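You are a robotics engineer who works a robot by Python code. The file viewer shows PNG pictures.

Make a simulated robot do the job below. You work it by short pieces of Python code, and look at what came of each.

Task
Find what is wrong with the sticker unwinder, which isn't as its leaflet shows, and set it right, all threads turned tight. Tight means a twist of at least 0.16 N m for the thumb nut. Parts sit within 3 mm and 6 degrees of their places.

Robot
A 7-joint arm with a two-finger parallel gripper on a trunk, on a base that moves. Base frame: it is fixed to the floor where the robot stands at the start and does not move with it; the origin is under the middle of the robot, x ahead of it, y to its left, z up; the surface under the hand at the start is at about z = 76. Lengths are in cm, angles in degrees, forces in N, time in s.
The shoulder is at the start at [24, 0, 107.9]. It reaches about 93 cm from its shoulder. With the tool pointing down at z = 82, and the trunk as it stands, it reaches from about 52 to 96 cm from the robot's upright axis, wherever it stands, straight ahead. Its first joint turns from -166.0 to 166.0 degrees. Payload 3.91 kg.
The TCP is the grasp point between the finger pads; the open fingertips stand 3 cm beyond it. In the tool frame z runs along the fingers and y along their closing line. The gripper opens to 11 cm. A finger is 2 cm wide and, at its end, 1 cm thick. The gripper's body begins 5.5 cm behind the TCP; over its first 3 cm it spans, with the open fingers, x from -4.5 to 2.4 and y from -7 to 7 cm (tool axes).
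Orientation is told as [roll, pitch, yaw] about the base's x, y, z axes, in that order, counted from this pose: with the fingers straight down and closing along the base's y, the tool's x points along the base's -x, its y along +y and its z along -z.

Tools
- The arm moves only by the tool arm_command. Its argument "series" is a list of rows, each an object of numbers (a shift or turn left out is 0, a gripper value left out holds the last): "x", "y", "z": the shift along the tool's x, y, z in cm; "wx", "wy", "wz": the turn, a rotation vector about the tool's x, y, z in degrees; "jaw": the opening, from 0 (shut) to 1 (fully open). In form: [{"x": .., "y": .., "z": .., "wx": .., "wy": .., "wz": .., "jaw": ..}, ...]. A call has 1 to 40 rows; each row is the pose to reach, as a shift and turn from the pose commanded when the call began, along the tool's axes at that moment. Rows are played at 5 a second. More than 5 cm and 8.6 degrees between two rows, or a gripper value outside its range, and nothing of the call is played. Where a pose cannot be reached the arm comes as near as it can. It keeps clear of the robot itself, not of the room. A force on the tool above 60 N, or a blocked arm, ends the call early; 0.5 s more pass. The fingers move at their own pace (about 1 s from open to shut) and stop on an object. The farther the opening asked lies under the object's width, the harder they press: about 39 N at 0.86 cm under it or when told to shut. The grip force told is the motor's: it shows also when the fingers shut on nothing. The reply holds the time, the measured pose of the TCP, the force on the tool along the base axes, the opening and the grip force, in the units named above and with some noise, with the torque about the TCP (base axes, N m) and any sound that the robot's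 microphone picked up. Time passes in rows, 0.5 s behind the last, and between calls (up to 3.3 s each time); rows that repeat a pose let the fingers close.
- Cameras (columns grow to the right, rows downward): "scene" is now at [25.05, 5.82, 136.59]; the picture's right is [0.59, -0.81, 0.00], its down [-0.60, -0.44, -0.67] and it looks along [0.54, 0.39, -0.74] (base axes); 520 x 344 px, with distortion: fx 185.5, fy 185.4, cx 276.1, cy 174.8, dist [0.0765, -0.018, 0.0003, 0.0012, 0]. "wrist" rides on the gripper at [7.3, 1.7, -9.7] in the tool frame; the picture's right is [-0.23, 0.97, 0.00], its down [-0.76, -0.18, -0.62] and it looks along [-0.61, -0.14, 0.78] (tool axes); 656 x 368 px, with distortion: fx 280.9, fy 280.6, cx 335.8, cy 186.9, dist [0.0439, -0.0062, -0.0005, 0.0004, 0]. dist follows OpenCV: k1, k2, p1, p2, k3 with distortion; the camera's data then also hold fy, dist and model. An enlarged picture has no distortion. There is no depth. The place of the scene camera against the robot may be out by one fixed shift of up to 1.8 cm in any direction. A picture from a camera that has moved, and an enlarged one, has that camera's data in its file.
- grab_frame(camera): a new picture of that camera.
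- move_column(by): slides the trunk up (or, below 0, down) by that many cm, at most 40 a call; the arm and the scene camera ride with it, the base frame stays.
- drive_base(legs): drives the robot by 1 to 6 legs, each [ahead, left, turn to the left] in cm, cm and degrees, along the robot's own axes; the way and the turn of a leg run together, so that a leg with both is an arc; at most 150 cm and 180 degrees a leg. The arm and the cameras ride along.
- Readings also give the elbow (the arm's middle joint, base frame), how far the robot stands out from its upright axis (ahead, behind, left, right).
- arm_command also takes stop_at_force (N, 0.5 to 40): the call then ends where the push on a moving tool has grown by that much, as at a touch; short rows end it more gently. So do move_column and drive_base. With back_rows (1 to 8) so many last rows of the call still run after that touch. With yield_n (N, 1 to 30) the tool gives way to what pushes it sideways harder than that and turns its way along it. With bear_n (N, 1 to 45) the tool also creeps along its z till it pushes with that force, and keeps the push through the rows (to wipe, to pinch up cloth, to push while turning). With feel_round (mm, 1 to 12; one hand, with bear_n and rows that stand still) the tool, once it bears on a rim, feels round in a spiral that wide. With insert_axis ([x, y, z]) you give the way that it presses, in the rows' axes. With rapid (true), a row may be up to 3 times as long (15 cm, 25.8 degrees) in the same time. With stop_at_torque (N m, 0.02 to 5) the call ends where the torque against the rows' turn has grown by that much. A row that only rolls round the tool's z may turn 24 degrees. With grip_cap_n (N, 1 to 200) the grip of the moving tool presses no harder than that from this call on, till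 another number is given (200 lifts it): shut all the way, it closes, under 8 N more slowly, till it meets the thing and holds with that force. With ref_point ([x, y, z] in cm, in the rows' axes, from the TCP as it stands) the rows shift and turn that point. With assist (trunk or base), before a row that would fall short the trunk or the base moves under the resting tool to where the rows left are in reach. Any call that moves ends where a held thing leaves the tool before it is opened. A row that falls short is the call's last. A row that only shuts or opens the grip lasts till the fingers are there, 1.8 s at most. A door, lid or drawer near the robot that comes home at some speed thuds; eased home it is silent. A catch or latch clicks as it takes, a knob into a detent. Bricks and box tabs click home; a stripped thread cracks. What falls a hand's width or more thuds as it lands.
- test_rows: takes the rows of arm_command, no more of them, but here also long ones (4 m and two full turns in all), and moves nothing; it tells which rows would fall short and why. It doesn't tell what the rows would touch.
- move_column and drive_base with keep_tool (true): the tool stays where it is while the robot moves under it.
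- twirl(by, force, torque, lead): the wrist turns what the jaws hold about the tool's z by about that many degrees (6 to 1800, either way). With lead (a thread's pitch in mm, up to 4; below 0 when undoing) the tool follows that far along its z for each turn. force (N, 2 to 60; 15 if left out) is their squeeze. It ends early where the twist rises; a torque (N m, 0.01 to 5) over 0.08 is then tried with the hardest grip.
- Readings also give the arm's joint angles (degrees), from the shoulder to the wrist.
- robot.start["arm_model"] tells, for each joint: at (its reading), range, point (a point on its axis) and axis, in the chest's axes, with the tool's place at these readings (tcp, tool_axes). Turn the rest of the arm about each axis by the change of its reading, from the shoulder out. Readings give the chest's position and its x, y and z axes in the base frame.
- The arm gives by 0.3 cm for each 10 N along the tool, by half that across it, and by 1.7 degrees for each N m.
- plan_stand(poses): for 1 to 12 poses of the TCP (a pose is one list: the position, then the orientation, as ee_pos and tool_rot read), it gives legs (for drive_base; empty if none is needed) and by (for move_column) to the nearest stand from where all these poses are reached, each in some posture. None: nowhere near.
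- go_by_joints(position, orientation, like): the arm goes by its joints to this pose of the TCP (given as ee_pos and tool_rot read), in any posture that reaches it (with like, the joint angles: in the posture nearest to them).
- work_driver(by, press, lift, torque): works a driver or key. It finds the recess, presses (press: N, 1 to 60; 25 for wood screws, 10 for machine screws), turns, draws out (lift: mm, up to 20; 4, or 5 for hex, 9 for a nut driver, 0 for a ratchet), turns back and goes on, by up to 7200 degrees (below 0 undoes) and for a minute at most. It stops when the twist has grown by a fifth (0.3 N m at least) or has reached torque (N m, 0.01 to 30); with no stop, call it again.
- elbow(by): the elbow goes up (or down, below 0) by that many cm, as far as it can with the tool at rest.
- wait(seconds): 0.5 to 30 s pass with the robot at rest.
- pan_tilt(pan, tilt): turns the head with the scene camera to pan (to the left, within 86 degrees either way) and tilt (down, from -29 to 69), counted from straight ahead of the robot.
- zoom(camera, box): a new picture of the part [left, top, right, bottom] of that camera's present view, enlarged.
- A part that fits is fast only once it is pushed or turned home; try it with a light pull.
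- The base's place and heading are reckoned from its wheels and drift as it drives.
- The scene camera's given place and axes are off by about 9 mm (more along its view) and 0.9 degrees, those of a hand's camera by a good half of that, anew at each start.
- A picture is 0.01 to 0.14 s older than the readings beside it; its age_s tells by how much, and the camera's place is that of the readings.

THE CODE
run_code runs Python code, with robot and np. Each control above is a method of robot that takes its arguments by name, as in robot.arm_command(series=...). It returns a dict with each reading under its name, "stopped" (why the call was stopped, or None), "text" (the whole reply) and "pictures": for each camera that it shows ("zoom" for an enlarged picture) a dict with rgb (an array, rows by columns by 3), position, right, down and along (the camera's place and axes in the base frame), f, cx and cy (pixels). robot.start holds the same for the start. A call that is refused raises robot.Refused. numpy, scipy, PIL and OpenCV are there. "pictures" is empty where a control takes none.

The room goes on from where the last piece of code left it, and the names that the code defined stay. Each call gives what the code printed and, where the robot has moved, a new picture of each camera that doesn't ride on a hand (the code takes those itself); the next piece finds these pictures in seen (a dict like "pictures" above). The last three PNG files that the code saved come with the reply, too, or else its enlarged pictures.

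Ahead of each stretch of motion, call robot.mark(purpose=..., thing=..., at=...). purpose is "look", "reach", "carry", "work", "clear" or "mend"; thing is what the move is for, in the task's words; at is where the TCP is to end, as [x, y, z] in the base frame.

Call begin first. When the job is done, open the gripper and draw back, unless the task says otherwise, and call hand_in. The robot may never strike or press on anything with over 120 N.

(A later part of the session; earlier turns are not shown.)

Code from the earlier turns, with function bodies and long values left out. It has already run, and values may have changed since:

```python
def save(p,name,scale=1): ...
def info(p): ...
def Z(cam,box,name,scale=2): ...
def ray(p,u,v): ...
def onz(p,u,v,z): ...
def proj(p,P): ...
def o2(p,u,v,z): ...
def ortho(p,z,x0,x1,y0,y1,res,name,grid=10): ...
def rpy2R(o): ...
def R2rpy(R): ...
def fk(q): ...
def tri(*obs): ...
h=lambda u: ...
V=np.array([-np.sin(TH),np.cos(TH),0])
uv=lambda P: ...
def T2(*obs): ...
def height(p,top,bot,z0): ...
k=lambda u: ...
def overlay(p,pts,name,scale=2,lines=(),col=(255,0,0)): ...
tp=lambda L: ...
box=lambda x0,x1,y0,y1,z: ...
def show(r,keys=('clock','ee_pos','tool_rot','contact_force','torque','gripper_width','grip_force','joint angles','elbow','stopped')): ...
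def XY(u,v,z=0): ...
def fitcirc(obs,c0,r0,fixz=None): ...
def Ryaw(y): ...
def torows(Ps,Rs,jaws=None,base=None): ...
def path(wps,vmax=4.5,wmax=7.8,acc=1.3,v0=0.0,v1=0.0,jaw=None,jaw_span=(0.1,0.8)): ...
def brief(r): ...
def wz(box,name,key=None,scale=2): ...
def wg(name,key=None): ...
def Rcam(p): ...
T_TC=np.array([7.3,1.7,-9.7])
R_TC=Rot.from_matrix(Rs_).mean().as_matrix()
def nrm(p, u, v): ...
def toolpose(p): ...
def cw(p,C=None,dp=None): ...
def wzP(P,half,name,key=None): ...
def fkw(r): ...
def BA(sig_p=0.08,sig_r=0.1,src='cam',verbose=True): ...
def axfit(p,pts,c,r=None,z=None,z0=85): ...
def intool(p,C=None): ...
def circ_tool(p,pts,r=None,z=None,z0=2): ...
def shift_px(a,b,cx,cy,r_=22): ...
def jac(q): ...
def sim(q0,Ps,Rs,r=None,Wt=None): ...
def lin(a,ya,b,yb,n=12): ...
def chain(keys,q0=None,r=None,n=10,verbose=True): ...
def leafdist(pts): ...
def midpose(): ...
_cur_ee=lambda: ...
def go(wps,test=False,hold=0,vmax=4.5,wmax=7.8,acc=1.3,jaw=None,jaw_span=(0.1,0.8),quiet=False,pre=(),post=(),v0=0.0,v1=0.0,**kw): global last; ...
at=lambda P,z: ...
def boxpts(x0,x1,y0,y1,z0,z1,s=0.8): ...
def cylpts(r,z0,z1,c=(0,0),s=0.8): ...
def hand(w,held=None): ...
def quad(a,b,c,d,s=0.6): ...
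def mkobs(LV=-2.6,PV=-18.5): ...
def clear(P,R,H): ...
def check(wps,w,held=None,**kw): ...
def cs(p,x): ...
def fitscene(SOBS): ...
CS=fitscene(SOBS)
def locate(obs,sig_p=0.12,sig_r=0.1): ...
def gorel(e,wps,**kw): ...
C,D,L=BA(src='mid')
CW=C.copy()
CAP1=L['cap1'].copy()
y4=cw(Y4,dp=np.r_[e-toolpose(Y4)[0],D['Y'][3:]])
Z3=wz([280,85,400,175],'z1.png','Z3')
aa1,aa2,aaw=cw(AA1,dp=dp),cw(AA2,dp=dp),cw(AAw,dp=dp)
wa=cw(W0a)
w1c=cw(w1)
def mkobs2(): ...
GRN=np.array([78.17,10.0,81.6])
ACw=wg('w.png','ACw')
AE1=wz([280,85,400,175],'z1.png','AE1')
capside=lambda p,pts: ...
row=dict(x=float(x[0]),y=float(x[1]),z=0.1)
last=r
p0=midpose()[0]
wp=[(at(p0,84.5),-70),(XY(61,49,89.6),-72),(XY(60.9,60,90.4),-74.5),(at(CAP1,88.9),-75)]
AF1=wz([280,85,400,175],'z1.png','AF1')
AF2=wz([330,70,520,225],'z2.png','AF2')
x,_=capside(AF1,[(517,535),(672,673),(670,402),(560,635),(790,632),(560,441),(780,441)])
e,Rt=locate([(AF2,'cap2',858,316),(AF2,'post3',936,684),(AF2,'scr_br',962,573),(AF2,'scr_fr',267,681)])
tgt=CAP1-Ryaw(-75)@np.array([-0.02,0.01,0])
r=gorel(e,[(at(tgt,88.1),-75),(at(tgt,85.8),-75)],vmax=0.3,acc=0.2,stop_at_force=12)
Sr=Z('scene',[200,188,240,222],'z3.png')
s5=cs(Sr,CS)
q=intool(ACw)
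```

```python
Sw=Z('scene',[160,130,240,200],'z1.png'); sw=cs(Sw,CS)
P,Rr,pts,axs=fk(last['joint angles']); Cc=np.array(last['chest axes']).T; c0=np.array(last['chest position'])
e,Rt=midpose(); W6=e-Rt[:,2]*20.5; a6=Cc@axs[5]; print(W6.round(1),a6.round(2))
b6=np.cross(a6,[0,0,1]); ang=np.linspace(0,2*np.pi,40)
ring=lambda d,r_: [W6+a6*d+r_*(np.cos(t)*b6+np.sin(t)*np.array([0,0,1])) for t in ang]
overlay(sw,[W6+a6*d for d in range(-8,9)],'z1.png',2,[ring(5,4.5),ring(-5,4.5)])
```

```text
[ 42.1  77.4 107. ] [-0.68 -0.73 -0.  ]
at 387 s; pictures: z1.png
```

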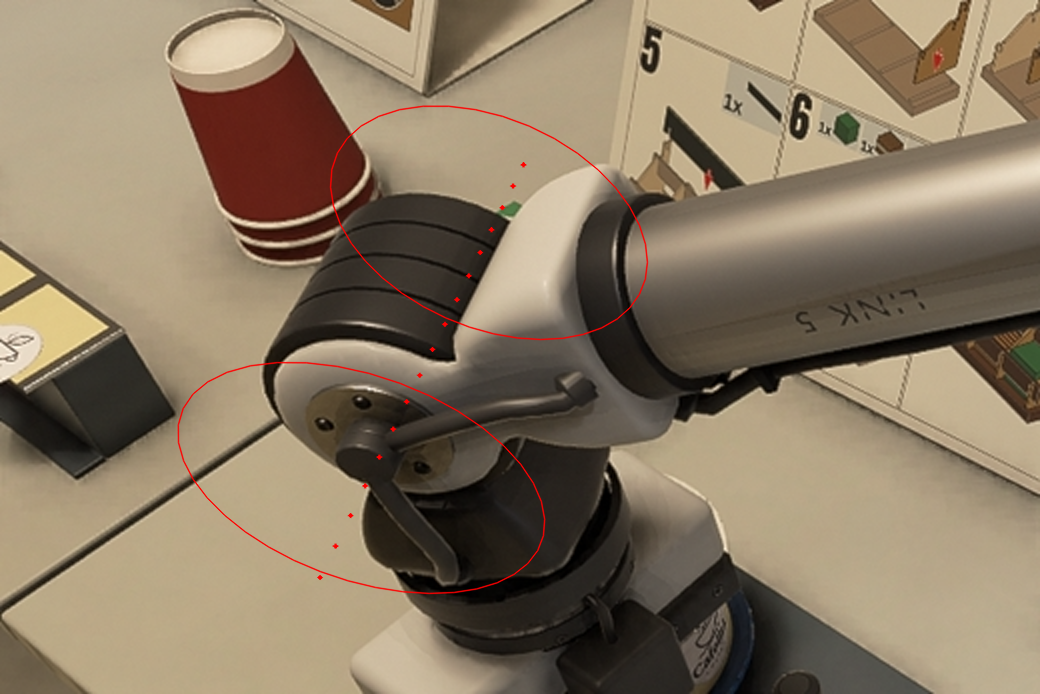

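```python
def hand(w,held=None):
    H=[boxpts(-1,1,s*w/2,s*(w/2+1),1,3) for s in(1,-1)]+[boxpts(-1.1,1.1,s*w/2,s*(w/2+1.7),-5.5,1) for s in(1,-1)]
    yb=max(5.8,w/2+1.6); H+=[boxpts(-4.5,2.4,-yb,yb,-10.5,-5.5),cylpts(4.5,-17,-10.5),cylpts(5.2,-24.5,-17,s=1.2)]
    H.append(boxpts(-1.7,1.7,-1.7,1.7,-3.3,0.2)@R_TC.T+T_TC+CW[:3])
    if held is not None: H.append(held)
    return np.vstack(H)
p0=midpose()[0]
wp=[(at(p0,90),-76),(XY(63,55,97),-85),(XY(69.5,36,105),-108),(XY(74,16,108),-133),(XY(77,-2,107.5),-156),(XY(78,-10,103),-164.5),(at(GRN,98.5),-165)]
check(wp,4.4)
```

```text
[60.8 63.8 87.3] -75 q [ -18.   96. -105.  106.  -88.   74.   32.] elb [ 76.  33. 118.] armleaf 15 leaflet 21.5
[60.8 63.8 89.3] -76 q [ -17.   98. -103.  106.  -86.   75.   32.] elb [ 76.  32. 119.] armleaf 16 leaflet 21.9
[61.  62.8 92.3] -78 q [ -15.  100. -101.  109.  -83.   77.   34.] elb [ 76.  31. 121.] armleaf 17 leaflet 21.5
[61.9 59.4 94.7] -81 q [ -9. 103. -98. 114. -81.  78.  37.] elb [ 77.  27. 122.] armleaf 19 leaflet 18.8
[62.8 55.6 96.6] -84 q [ -2. 105. -95. 120. -79.  78.  40.] elb [ 78.  23. 124.] armleaf 20 leaflet 16.1
[64.  52.  98.7] -88 q [  5. 107. -92. 125. -77.  79.  41.] elb [ 77.  19. 125.] armleaf 21 leaflet 14.0
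[ 65.3  48.2 100.6] -93 q [ 13. 109. -88. 128. -74.  80.  42.] elb [ 77.  14. 127.] armleaf 23 leaflet 11.8
[ 66.7  44.5 102.3] -97 q [ 21. 110. -85. 131. -71.  81.  42.] elb [ 76.  10. 127.] armleaf 24 leaflet 9.7
[ 68.   40.6 103.7] -102 q [ 29. 110. -81. 134. -69.  82.  42.] elb [ 74.   5. 128.] armleaf 25 leaflet 8.2
[ 69.3  36.6 104.9] -107 q [ 38. 110. -78. 136. -67.  84.  41.] elb [ 71.   1. 128.] armleaf 25 leaflet 7.6
[ 70.4  32.5 105.8] -112 q [ 47. 109. -75. 137. -66.  86.  39.] elb [ 68.  -4. 128.] armleaf 25 leaflet 7.1
[ 71.4  28.4 106.6] -117 q [ 55. 108. -73. 138. -65.  88.  37.] elb [ 65.  -7. 127.] armleaf 25 leaflet 6.8
[ 72.4  24.2 107.4] -123 q [ 63. 107. -71. 137. -65.  90.  35.] elb [ 61. -10. 126.] armleaf 26 leaflet 6.4
[ 73.2  19.9 107.8] -128 q [ 70. 106. -70. 136. -65.  92.  33.] elb [ 58. -13. 126.] armleaf 26 leaflet 6.0
[ 74.1  15.7 108. ] -133 q [ 76. 104. -70. 135. -66.  94.  30.] elb [ 54. -14. 125.] armleaf 26 leaflet 5.5
[ 74.9  11.4 108. ] -139 q [ 82. 103. -71. 132. -68.  95.  28.] elb [ 51. -15. 124.] armleaf 25 leaflet 5.0
[ 75.6   7.1 107.9] -145 q [ 86. 102. -72. 129. -69.  96.  25.] elb [ 48. -16. 123.] armleaf 25 leaflet 4.5
[ 76.3   2.8 107.7] -150 q [ 90. 101. -73. 125. -71.  97.  23.] elb [ 46. -17. 123.] armleaf 25 leaflet 4.1
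[ 76.9  -1.5 107.5] -155 q [ 92. 100. -75. 121. -73.  98.  21.] elb [ 45. -17. 122.] armleaf 25 leaflet 3.9
[ 77.5  -5.7 106.5] -160 q [ 94.  99. -77. 116. -76.  97.  19.] elb [ 44. -17. 121.] armleaf 24 leaflet 3.4
[ 77.9  -9.2 104.2] -164 q [ 95.  98. -80. 113. -79.  96.  17.] elb [ 43. -17. 120.] armleaf 22 leaflet 3.6
[ 78.  -10.4 101.3] -165 q [ 96.  96. -83. 112. -82.  94.  16.] elb [ 43. -17. 119.] armleaf 20 leaflet 3.8
[ 78.1 -10.7  99.3] -165 q [ 96.  94. -85. 112. -84.  93.  16.] elb [ 43. -17. 118.] armleaf 19 leaflet 2.9
[ 78.1 -10.7  98.5] -165 q [ 96.  94. -86. 112. -85.  92.  16.] elb [ 43. -17. 117.] armleaf 18 leaflet 2.6
24 every row is in reach
at 387 s; pictures: scene
```

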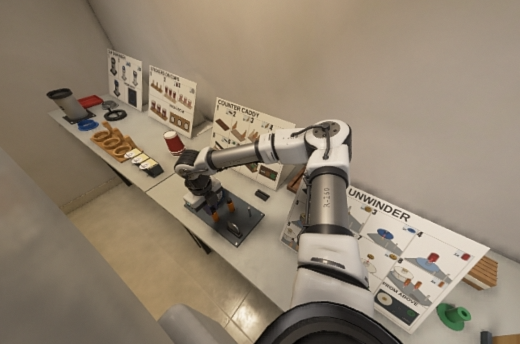

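```python
robot.mark(purpose='clear',thing='black cap',at=[42.1,77.4,90])
r=robot.arm_command(series=[dict(jaw=0.4)]); last=r
robot.mark(purpose='reach',thing='green take-up spool',at=[78.2,10.0,82.9])
p0=midpose()[0]
wp=[(at(p0,90),-76),(XY(63,55,97),-85),(XY(69.5,36,105.5),-108),(XY(74,16,109),-133),(XY(77,-2,108.5),-156),(XY(78,-10,104),-164.5),(at(GRN,100),-165)]
r=go(wp)
AHw=wg('w.png','AHw'); AH1=wzP(GRN+[0,0,-2],45,'z1.png','AH1'); print(midpose()[0].round(2))
Sr=Z('scene',[178,170,272,250],'z3.png')
```

```text
clock: 393.8 | ee_pos: [77.79, 9.67, 99.82] | tool_rot: [0.0, -0.1, -165.0] | contact_force: [0.1, 0.3, -0.8] | torque: [-0.01, 0.0, 0.01] | gripper_width: 4.39 | grip_force: 0.1 | joint angles: [96.4, 96.6, -86.2, 112.0, -82.5, 91.1, 15.7] | elbow: [45.4, -5.54, 119.49] | joints allow a turn about the tool's z of: [160.0, -180.0] | chest position: [26.87, 26.61, 114.83]
  uv tcp [ 77.62 -10.93  99.82] elbow [ 42.39 -17.18 119.49] stopped: None
[77.78  9.63 99.86]
at 394 s; pictures: scene, w.png, z1.png, z3.png
```

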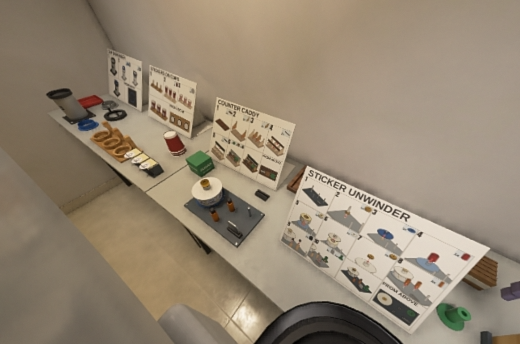

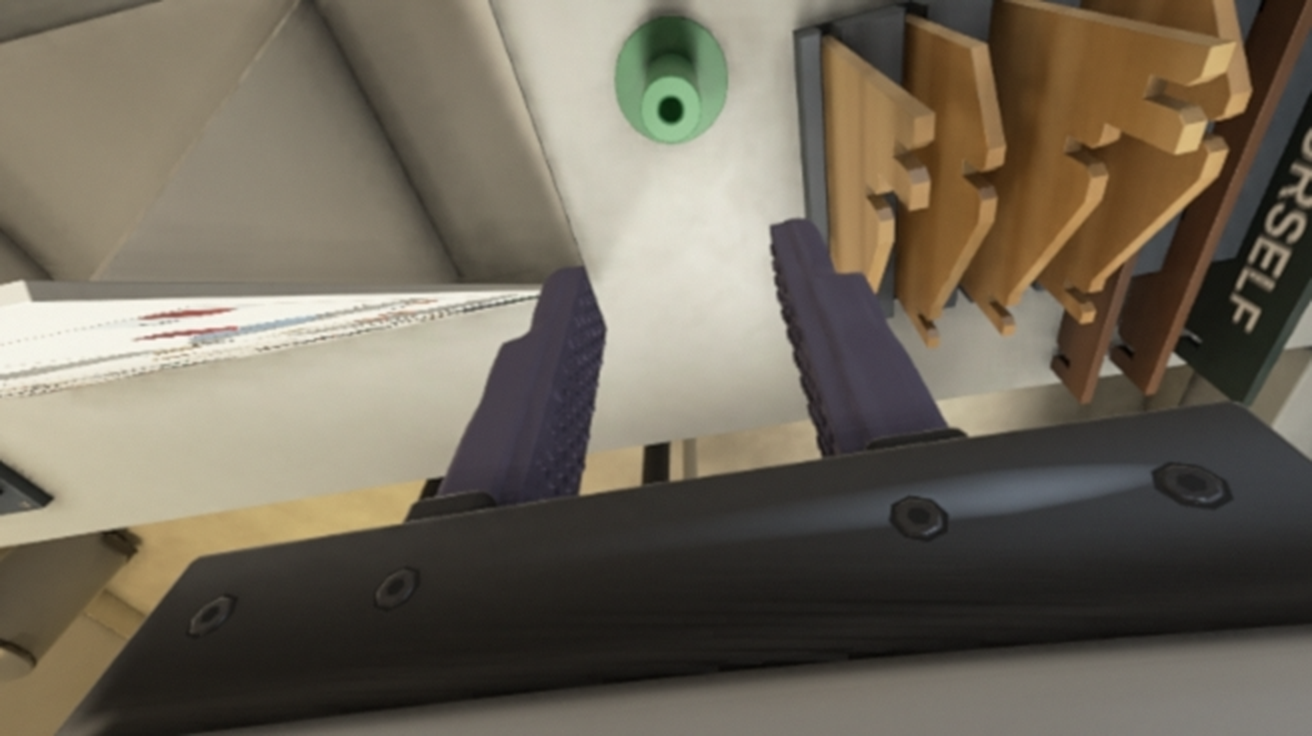

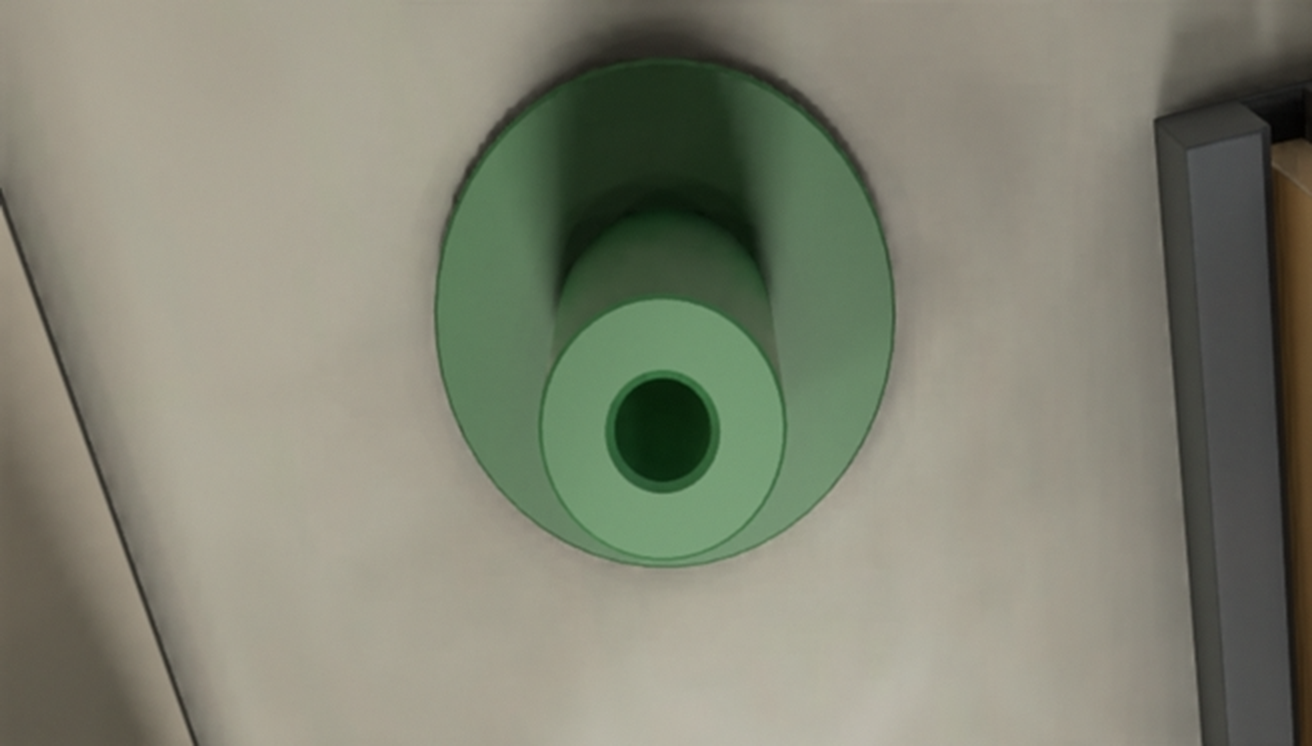

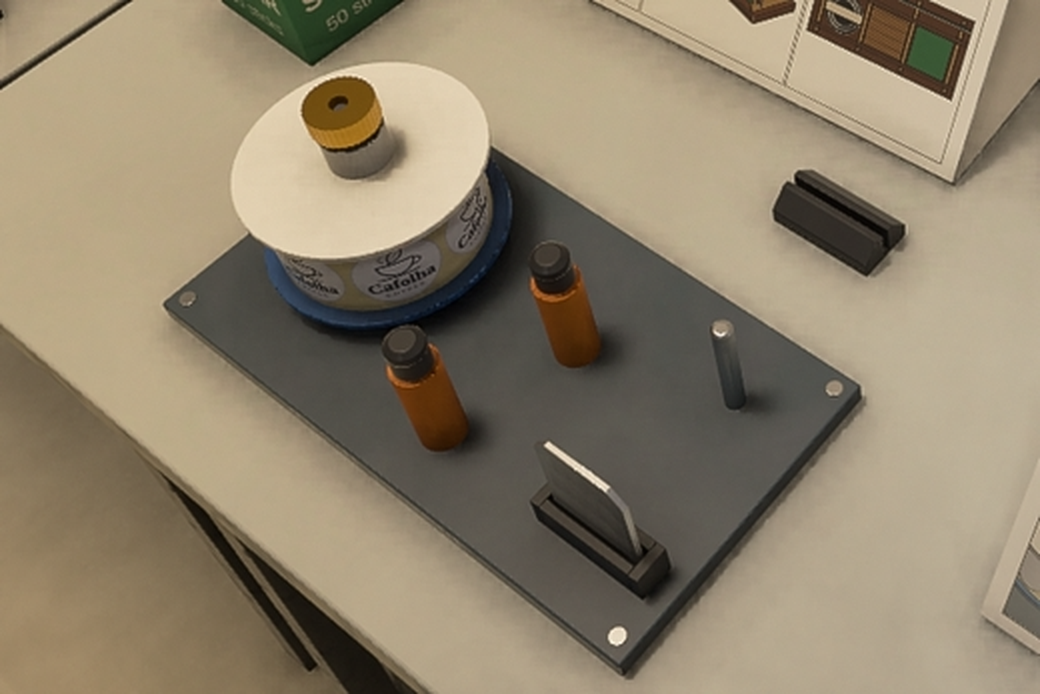

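```python
e,Rt=midpose(); dp=np.r_[e-toolpose(AH1)[0],0,0,0]; ah1,ahw=cw(AH1,dp=dp),cw(AHw,dp=dp)
print('spool top',T2((ah1,663,432),(aa2,710,433)),o2(ah1,663,432,81.6))
print('peak1',T2((ahw,923,126),(wa,802,325)),'inner face',uv(o2(ahw,912,117,91.5)),uv(o2(ahw,909,182,91.5)))
print('leaflet corner',T2((ahw,24,281),(w1c,130,228)))
G_=o2(ah1,663,432,81.6); print(G_,'shift',G_-e)
```

```text
spool top (array([78.08, 10.04, 81.7 ]), array([ 78.  , -10.65,  81.7 ]), array([0.04, 0.04])) [78.04 10.   81.6 ]
peak1 (array([80.21,  2.49, 91.56]), array([ 78.09, -18.49,  91.56]), array([0.11, 0.11])) inner face [ 78.4  -18.08  91.5 ] [ 76.45 -18.06  91.5 ]
leaflet corner (array([ 80.39,  18.73, 102.35]), array([ 82.49,  -2.86, 102.35]), array([0.06, 0.06]))
[78.04 10.   81.6 ] shift [  0.26437205   0.36785691 -18.2570113 ]
at 394 s; pictures: none, as the robot has not moved
```

```python
GRN=np.array([78.07,10.02,81.6]); g=GRN+0.08*V
r=go([(at(g,96),-165),(at(g,82.8),-165)],vmax=2.0,acc=0.5)
AI1=wz([260,50,420,190],'z1.png','AI1'); print(midpose()[0].round(2))
Sr=Z('scene',[430,255,520,344],'z3.png')
```

```text
clock: 396.7 | ee_pos: [78.54, 10.17, 82.51] | tool_rot: [-0.4, 0.2, -165.0] | contact_force: [0.5, -0.1, -0.8] | torque: [0.01, 0.02, 0.03] | gripper_width: 4.39 | grip_force: 0.2 | joint angles: [93.8, 85.0, -104.0, 109.0, -99.3, 78.2, 16.6] | elbow: [46.64, -5.19, 110.71] | joints allow a turn about the tool's z of: [160.0, -190.0] | chest position: [26.87, 26.61, 114.83]
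  uv tcp [ 78.48 -10.64  82.51] elbow [ 43.68 -17.16 110.71] stopped: None
[78.45 10.21 82.53]
at 397 s; pictures: scene, z1.png, z3.png
```

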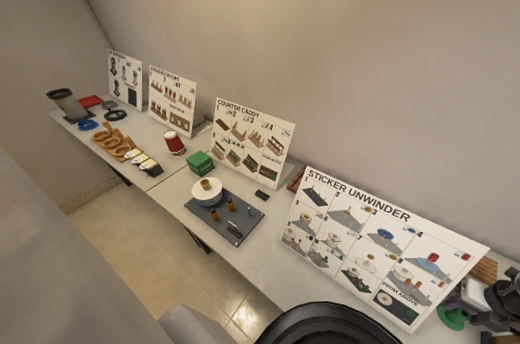

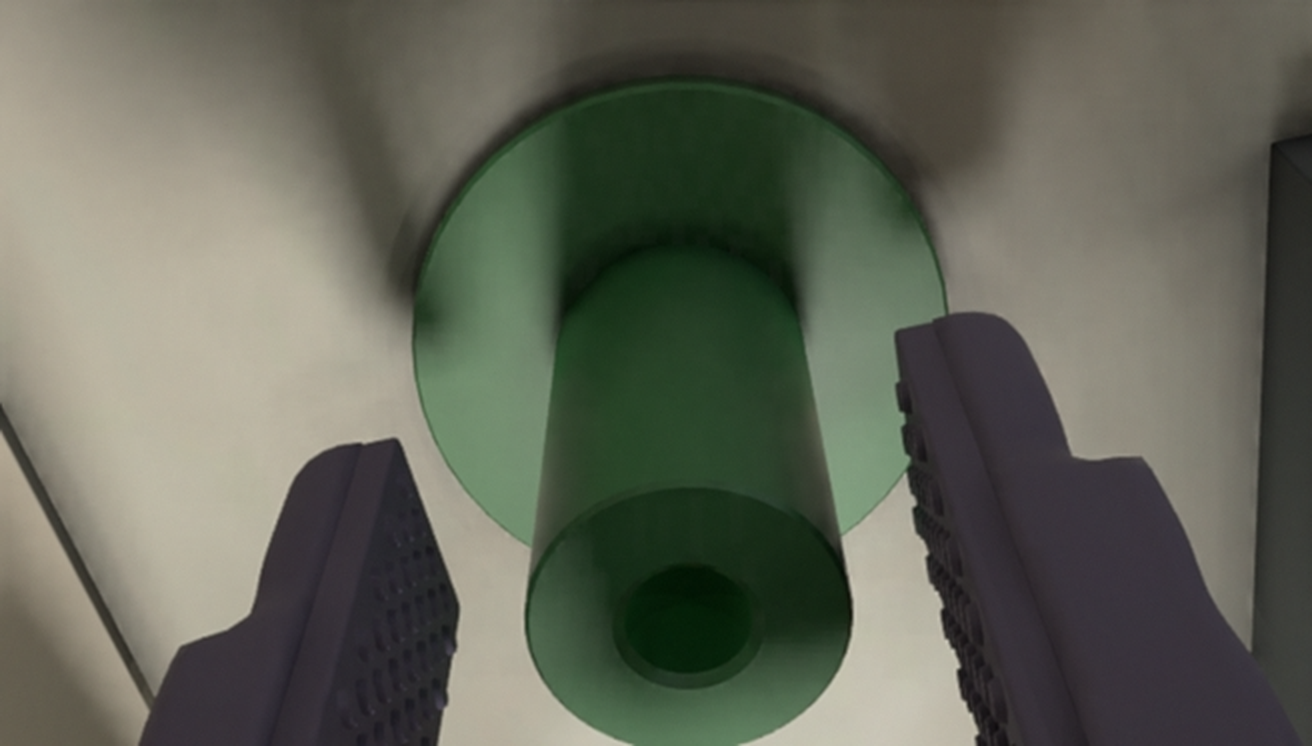

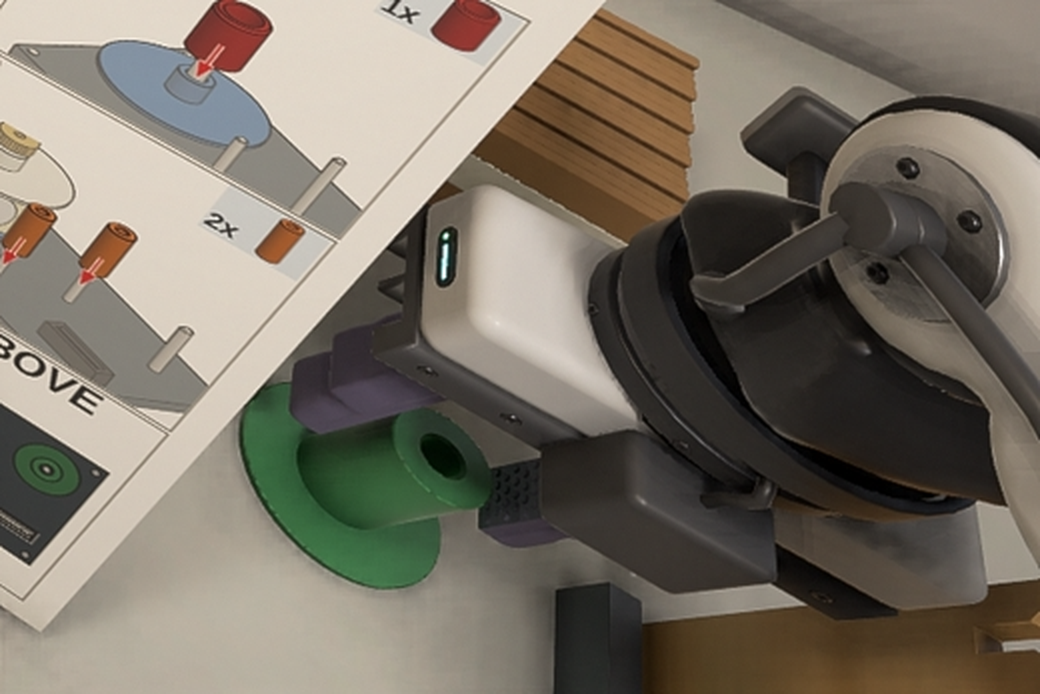

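```python
xt,_=circ_tool(AI1,[(525,615),(853,612),(688,486),(570,526),(808,526),(570,712),(808,712)],r=1.39,z0=1); print(xt,_)
e,Rt=midpose()
tg=e+Rt@np.array([xt[0],xt[1],0])+[0,0,0.1]
rows=torows([tg,tg],[Ryaw(-165)]*2,[0.33,0.0])
r=robot.arm_command(series=rows,grip_cap_n=30); last=r; brief(r)
AI2=wz([260,55,420,200],'z1.png','AI2'); print(midpose()[0].round(2))
held=np.vstack([cylpts(1.4,1,6.5),cylpts(3,6.2,6.5)])
P3=L['post3'].copy(); p0=midpose()[0]
wp=[(at(p0,97),-165),(XY(77.7,-10,105.5),-164),(XY(76,-1,111),-154),(XY(74,17,111.5),-131),(XY(71,38,107),-102),(XY(69.6,51,99),-82),(at(P3,91.5),-75)]
check(wp,2.8,held)
```

```text
[-0.456  0.1    1.148] 0.019
clock: 398.0 | ee_pos: [78.01, 10.1, 82.65] | tool_rot: [0.0, -0.2, -165.0] | contact_force: [0.2, 0.1, -0.5] | torque: [0.01, -0.01, -0.02] | gripper_width: 2.7 | grip_force: 27.5 | joint angles: [94.4, 85.4, -104.1, 109.7, -99.3, 78.5, 16.7] | elbow: [46.41, -5.28, 110.99] | joints allow a turn about the tool's z of: [160.0, -190.0] | chest position: [26.87, 26.61, 114.83]
  uv tcp [ 77.95 -10.57  82.65] elbow [ 43.43 -17.19 110.99] stopped: None
[78.   10.09 82.66]
[ 77.9 -10.6  83.5] -165 q [  95.   86. -103.  110.  -99.   79.   17.] elb [ 43. -17. 111.] armleaf 10 rack 1.8
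[ 77.9 -10.6  85.6] -165 q [  95.   87. -101.  111.  -97.   80.   17.] elb [ 43. -17. 113.] armleaf 10 rack 1.8
[ 77.9 -10.6  89. ] -165 q [ 95.  90. -98. 112. -93.  83.  17.] elb [ 43. -18. 114.] armleaf 11 leaflet 1.9
[ 77.9 -10.6  93.4] -165 q [ 96.  93. -93. 113. -89.  86.  17.] elb [ 43. -17. 117.] armleaf 14 leaflet 1.9
[ 77.9 -10.6  97.9] -165 q [ 96.  96. -89. 113. -84.  89.  16.] elb [ 42. -17. 119.] armleaf 17 leaflet 2.4
[ 77.8 -10.4 102.4] -165 q [ 96.  99. -84. 112. -79.  92.  16.] elb [ 42. -17. 121.] armleaf 21 leaflet 4.5
[ 77.6  -9.5 106.7] -163 q [ 96. 102. -79. 112. -75.  95.  15.] elb [ 42. -17. 123.] armleaf 25 leaflet 4.1
[ 76.9  -6.  109.4] -160 q [ 96. 104. -75. 115. -71.  97.  17.] elb [ 43. -16. 125.] armleaf 27 leaflet 2.6
[ 76.1  -1.9 110.9] -155 q [ 95. 106. -72. 119. -68.  97.  18.] elb [ 43. -16. 126.] armleaf 28 leaflet 3.0
[ 75.5   2.5 111.2] -150 q [ 92. 106. -70. 124. -65.  96.  21.] elb [ 45. -16. 126.] armleaf 28 leaflet 3.7
[ 75.    7.  111.4] -144 q [ 88. 107. -69. 127. -63.  95.  23.] elb [ 47. -15. 127.] armleaf 29 leaflet 4.2
[ 74.6  11.4 111.5] -138 q [ 84. 109. -67. 130. -61.  94.  25.] elb [ 50. -14. 128.] armleaf 29 leaflet 4.6
[ 74.1  15.9 111.5] -132 q [ 78. 110. -67. 132. -60.  93.  26.] elb [ 53. -13. 129.] armleaf 29 leaflet 5.1
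[ 73.6  20.3 111.3] -127 q [ 71. 112. -67. 133. -58.  91.  28.] elb [ 56. -11. 130.] armleaf 29 leaflet 5.5
[ 72.9  24.7 110.7] -121 q [ 64. 114. -68. 134. -58.  88.  30.] elb [ 60.  -9. 130.] armleaf 29 leaflet 5.8
[ 72.3  29.  109.8] -115 q [ 56. 115. -71. 134. -59.  86.  31.] elb [ 64.  -6. 131.] armleaf 28 leaflet 5.9
[ 71.6  33.3 108.5] -109 q [ 47. 116. -74. 133. -60.  83.  31.] elb [ 67.  -2. 131.] armleaf 27 leaflet 5.9
[ 71.1  37.5 107.2] -103 q [ 38. 116. -78. 131. -62.  81.  31.] elb [ 70.   2. 131.] armleaf 26 leaflet 5.7
[ 70.6  41.7 105.6] -97 q [ 29. 116. -82. 128. -65.  80.  30.] elb [ 73.   6. 131.] armleaf 25 leaflet 5.7
[ 70.1  45.6 103.6] -91 q [ 21. 115. -87. 125. -68.  78.  29.] elb [ 75.  10. 130.] armleaf 24 leaflet 6.9
[ 69.7  49.2 100.9] -85 q [ 13. 112. -92. 122. -72.  77.  26.] elb [ 76.  14. 128.] armleaf 22 leaflet 8.9
[69.6 51.9 97.5] -80 q [  7. 109. -97. 119. -76.  75.  23.] elb [ 77.  18. 126.] armleaf 19 leaflet 9.6
[69.5 53.2 94.3] -77 q [   4.  107. -101.  117.  -79.   73.   22.] elb [ 78.  19. 125.] armleaf 17 leaflet 10.0
[69.5 53.8 92.3] -76 q [   3.  105. -103.  116.  -82.   72.   21.] elb [ 78.  20. 123.] armleaf 16 leaflet 10.3
[69.5 54.  91.5] -75 q [   2.  104. -104.  116.  -83.   72.   20.] elb [ 78.  21. 123.] armleaf 15 leaflet 10.4
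25 every row is in reach
at 398 s; pictures: scene, z1.png
```

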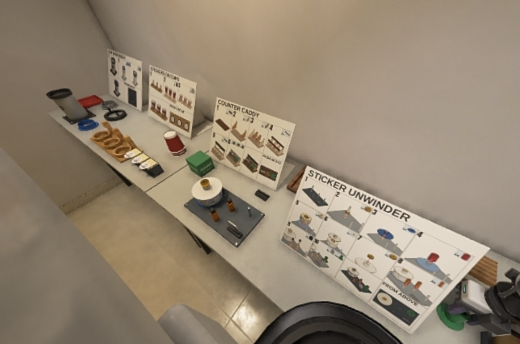

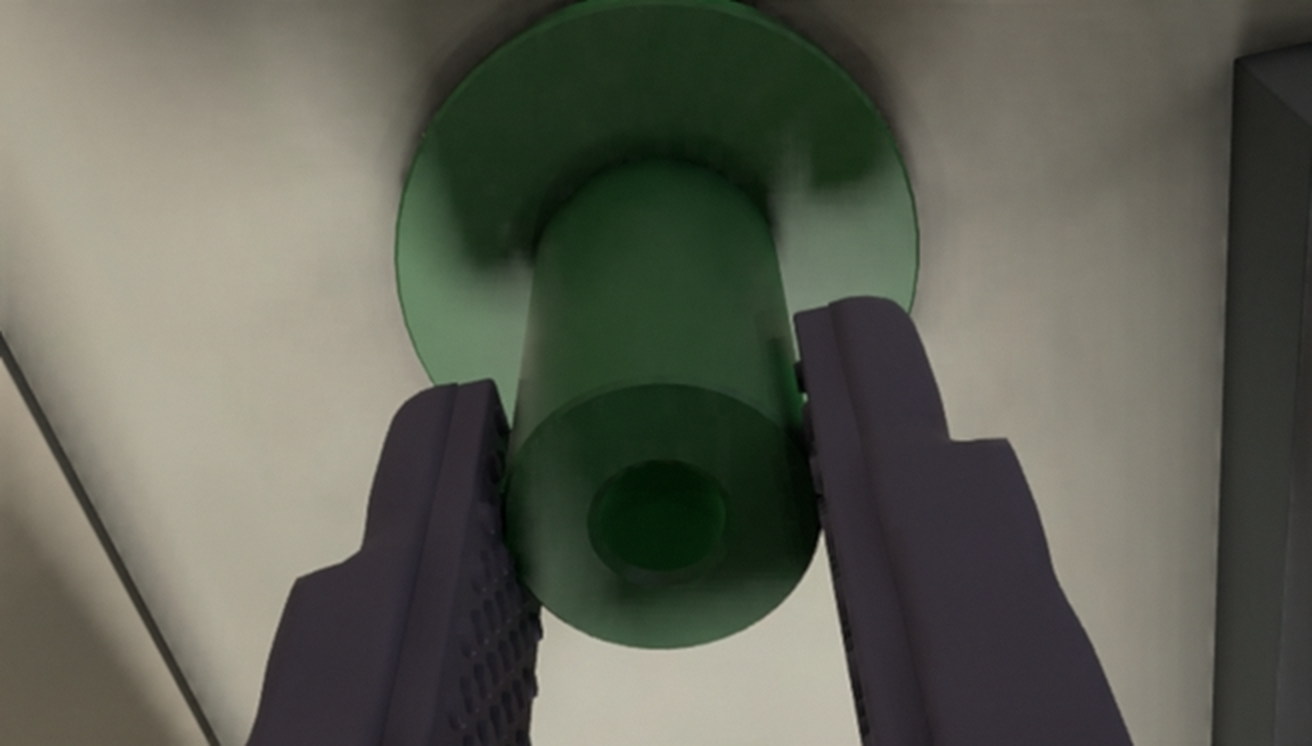

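```python
robot.mark(purpose='carry',thing='green take-up spool: onto its post',at=[53.0,70.2,83.7])
wp=[(at(p0,97),-165),(XY(77.4,-10,106.5),-164),(XY(75.2,-1,112.3),-154),(XY(73.8,17,112),-131),(XY(71,38,107),-102),(XY(69.6,51,99),-82),(at(P3,91.5),-75)]
r=go(wp)
AJw=wg('w.png','AJw'); AJ1=wz([250,40,430,200],'z1.png','AJ1'); print(midpose()[0].round(2))
Sr=Z('scene',[215,185,270,240],'z3.png')
```

```text
clock: 403.7 | ee_pos: [52.86, 70.26, 91.15] | tool_rot: [0.1, -0.3, -75.0] | contact_force: [-0.7, 0.5, -0.2] | torque: [-0.01, 0.0, -0.01] | gripper_width: 2.7 | grip_force: 27.3 | joint angles: [2.9, 98.2, -100.4, 115.3, -86.8, 77.6, 21.1] | elbow: [70.66, 40.08, 119.76] | joints allow a turn about the tool's z of: [150.0, -190.0] | chest position: [26.91, 26.71, 115.06]
  uv tcp [69.34 54.06 91.15] elbow [ 78.66  20.29 119.76] stopped: None
[52.9  70.24 91.22]
at 404 s; pictures: scene, w.png, z1.png, z3.png
```

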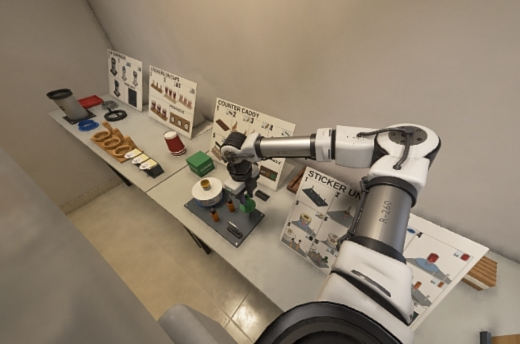

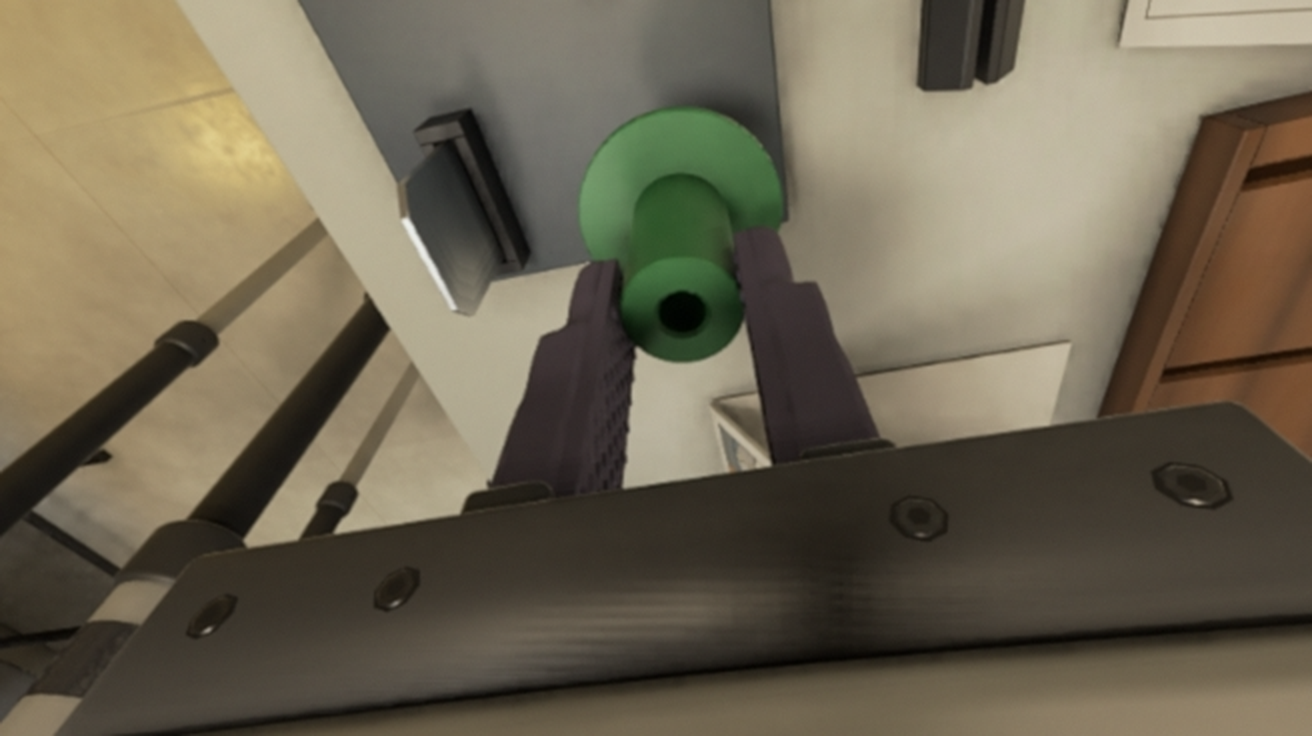

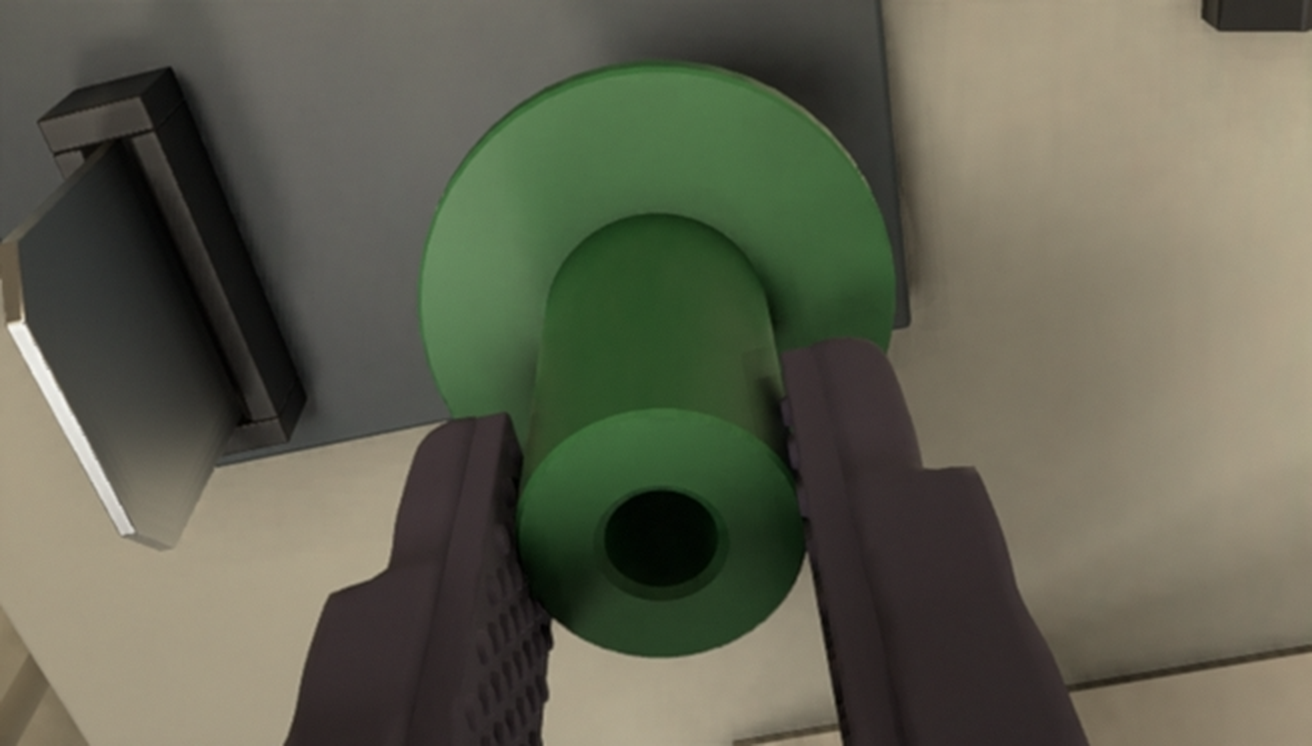

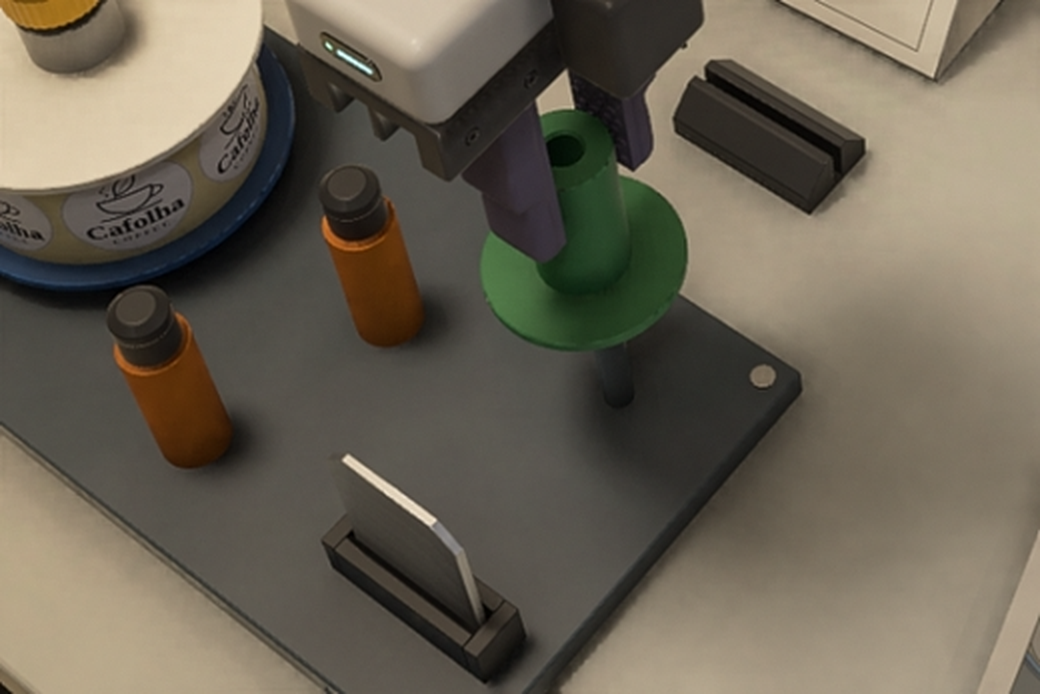

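```python
L['hold1']=at(onz(y4,h(787),h(408),77.1),77.1); L['hold2']=at(onz(y4,h(694),h(424),77.1),77.1)
xt,_=circ_tool(AJ1,[(516,530),(662,657),(660,408),(560,625),(768,622),(560,443),(762,443)],r=1.39,z0=1); print('top',xt,_)
xb,_=circ_tool(AJ1,[(420,290),(895,285),(660,65),(490,135),(825,130),(445,405)],r=2.99,z0=6.3); print('flange',xb,_)
xb2,_=circ_tool(AJ1,[(545,310),(771,305),(658,213),(580,242),(736,240)],r=1.39,z=xb[2]); print('tube foot',xb2,_)
e,Rt=locate([(AJ1,'c_br',909,327),(AJ1,'hold1',172,67),(AJ1,'hold2',75,90),(AJw,'lf',1071,341)]); print(e.round(2),R2rpy(Rt).round(2))
s6=cs(Sr,CS); print('scene: spool top',o2(s6,565,150,e[2]-xt[2]),'hand says',(e+Rt@[xt[0],xt[1],xt[2]]).round(2),'post foot',o2(s6,618,393,77.1),P3.round(2))
```

```text
top [0.166 0.01  1.2  ] 0.022
flange [ 1.52e-01 -1.00e-03  6.42e+00] 0.018
tube foot [0.139 0.01 ] 0.038
locate [0.07 0.03 0.02 0.01 0.   0.04] res 1.0
[52.97 70.27 91.23] [  0.12  -0.33 -74.93]
scene: spool top [52.91 70.6  90.03] hand says [52.94 70.42 90.03] post foot [53.03 70.38 77.1 ] [53.02 70.21 83.19]
at 404 s; pictures: none, as the robot has not moved
```

```python
tgt=P3-Ryaw(-75)@np.array([0.145,0.005,0])
r=gorel(e,[(at(tgt,90.4),-75),(at(tgt,83.15),-75)],vmax=0.5,acc=0.25,stop_at_force=7)
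AK1=wz([250,40,430,200],'z1.png','AK1'); print(midpose()[0].round(2))
Sr=Z('scene',[215,185,270,240],'z3.png')
```

```text
clock: 408.0 | ee_pos: [53.05, 69.98, 83.89] | tool_rot: [0.2, 0.2, -74.9] | contact_force: [1.1, -0.7, 1.2] | torque: [-0.09, -0.04, -0.02] | gripper_width: 2.7 | grip_force: 26.6 | joint angles: [1.7, 92.8, -108.1, 113.7, -95.1, 72.2, 22.2] | elbow: [70.98, 40.74, 115.67] | joints allow a turn about the tool's z of: [150.0, -190.0] | chest position: [26.9, 26.7, 115.05] | stopped in row 19: the force on the tool changed by as much as was asked; the commanded pose now lies on the row's line, as far along as the tool got
  uv tcp [69.45 53.74 83.89] elbow [ 79.14  20.84 115.67] stopped: stopped in row 19: the force on the tool changed by as much as was asked; the commanded pose now lies on the row's line, as far along as the tool got
[52.98 70.03 84.  ]
at 408 s; pictures: scene, z1.png, z3.png
```

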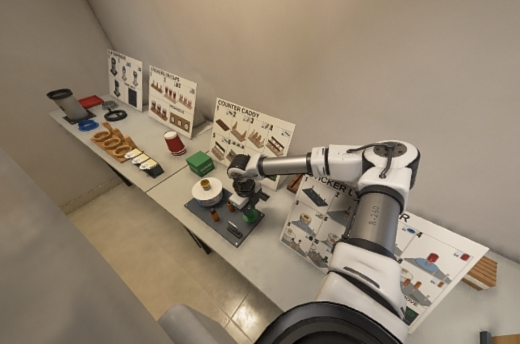

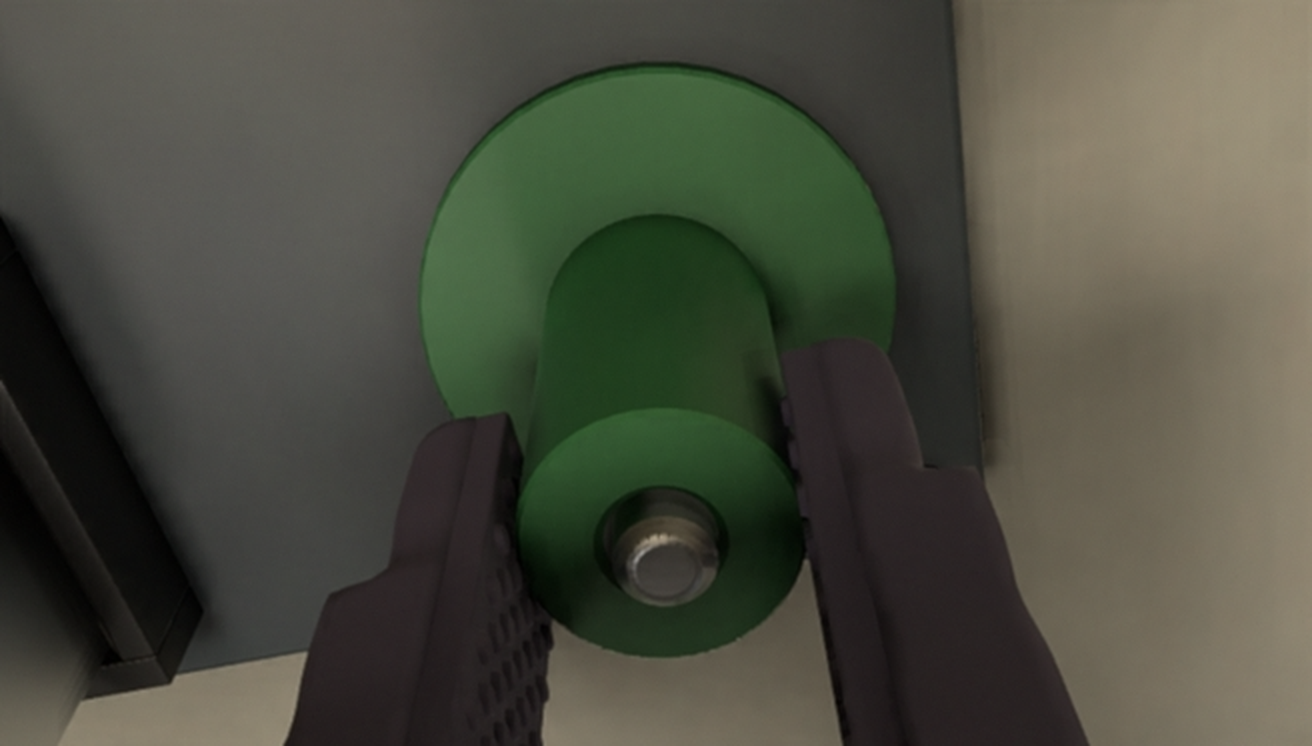

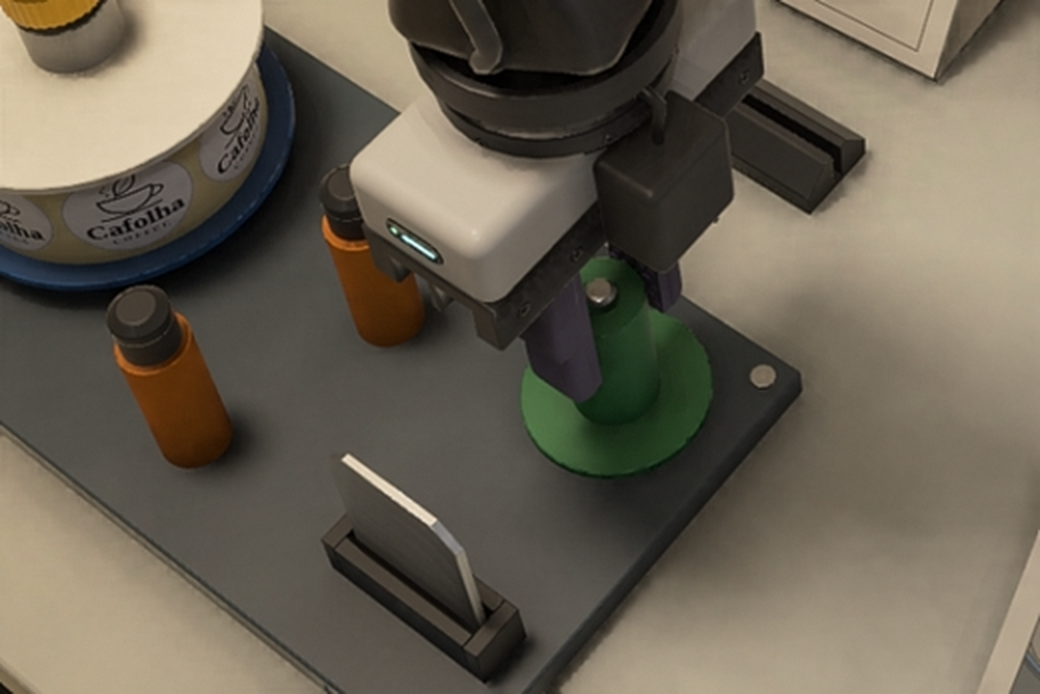

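```python
robot.mark(purpose='clear',thing='green take-up spool',at=[53.5,68.5,106])
r=robot.arm_command(series=[dict(jaw=0.4)]); last=r
p0=midpose()[0]
r=go([(at(p0,92),-75),(XY(69.3,52.5,106),-75)],vmax=4,acc=1.0,jaw=1.0,jaw_span=(0.55,1))
SF1=Z('scene',[178,170,272,250],'z1.png')
SF2=Z('scene',[215,212,255,248],'z2.png')
SF3=Z('scene',[272,215,345,285],'z3.png')
```

```text
clock: 411.1 | ee_pos: [53.35, 68.65, 105.99] | tool_rot: [0.0, 0.2, -75.0] | contact_force: [0.3, -0.4, -0.5] | torque: [-0.03, 0.01, -0.02] | gripper_width: 10.96 | grip_force: 0.1 | joint angles: [8.5, 108.7, -83.7, 115.5, -70.4, 87.2, 17.4] | elbow: [70.01, 36.7, 126.77] | joints allow a turn about the tool's z of: [160.0, -190.0] | chest position: [26.91, 26.71, 115.06]
  uv tcp [ 69.39  52.38 105.99] elbow [ 77.15  17.19 126.77] stopped: None
at 411 s; pictures: scene, z1.png, z2.png, z3.png
```

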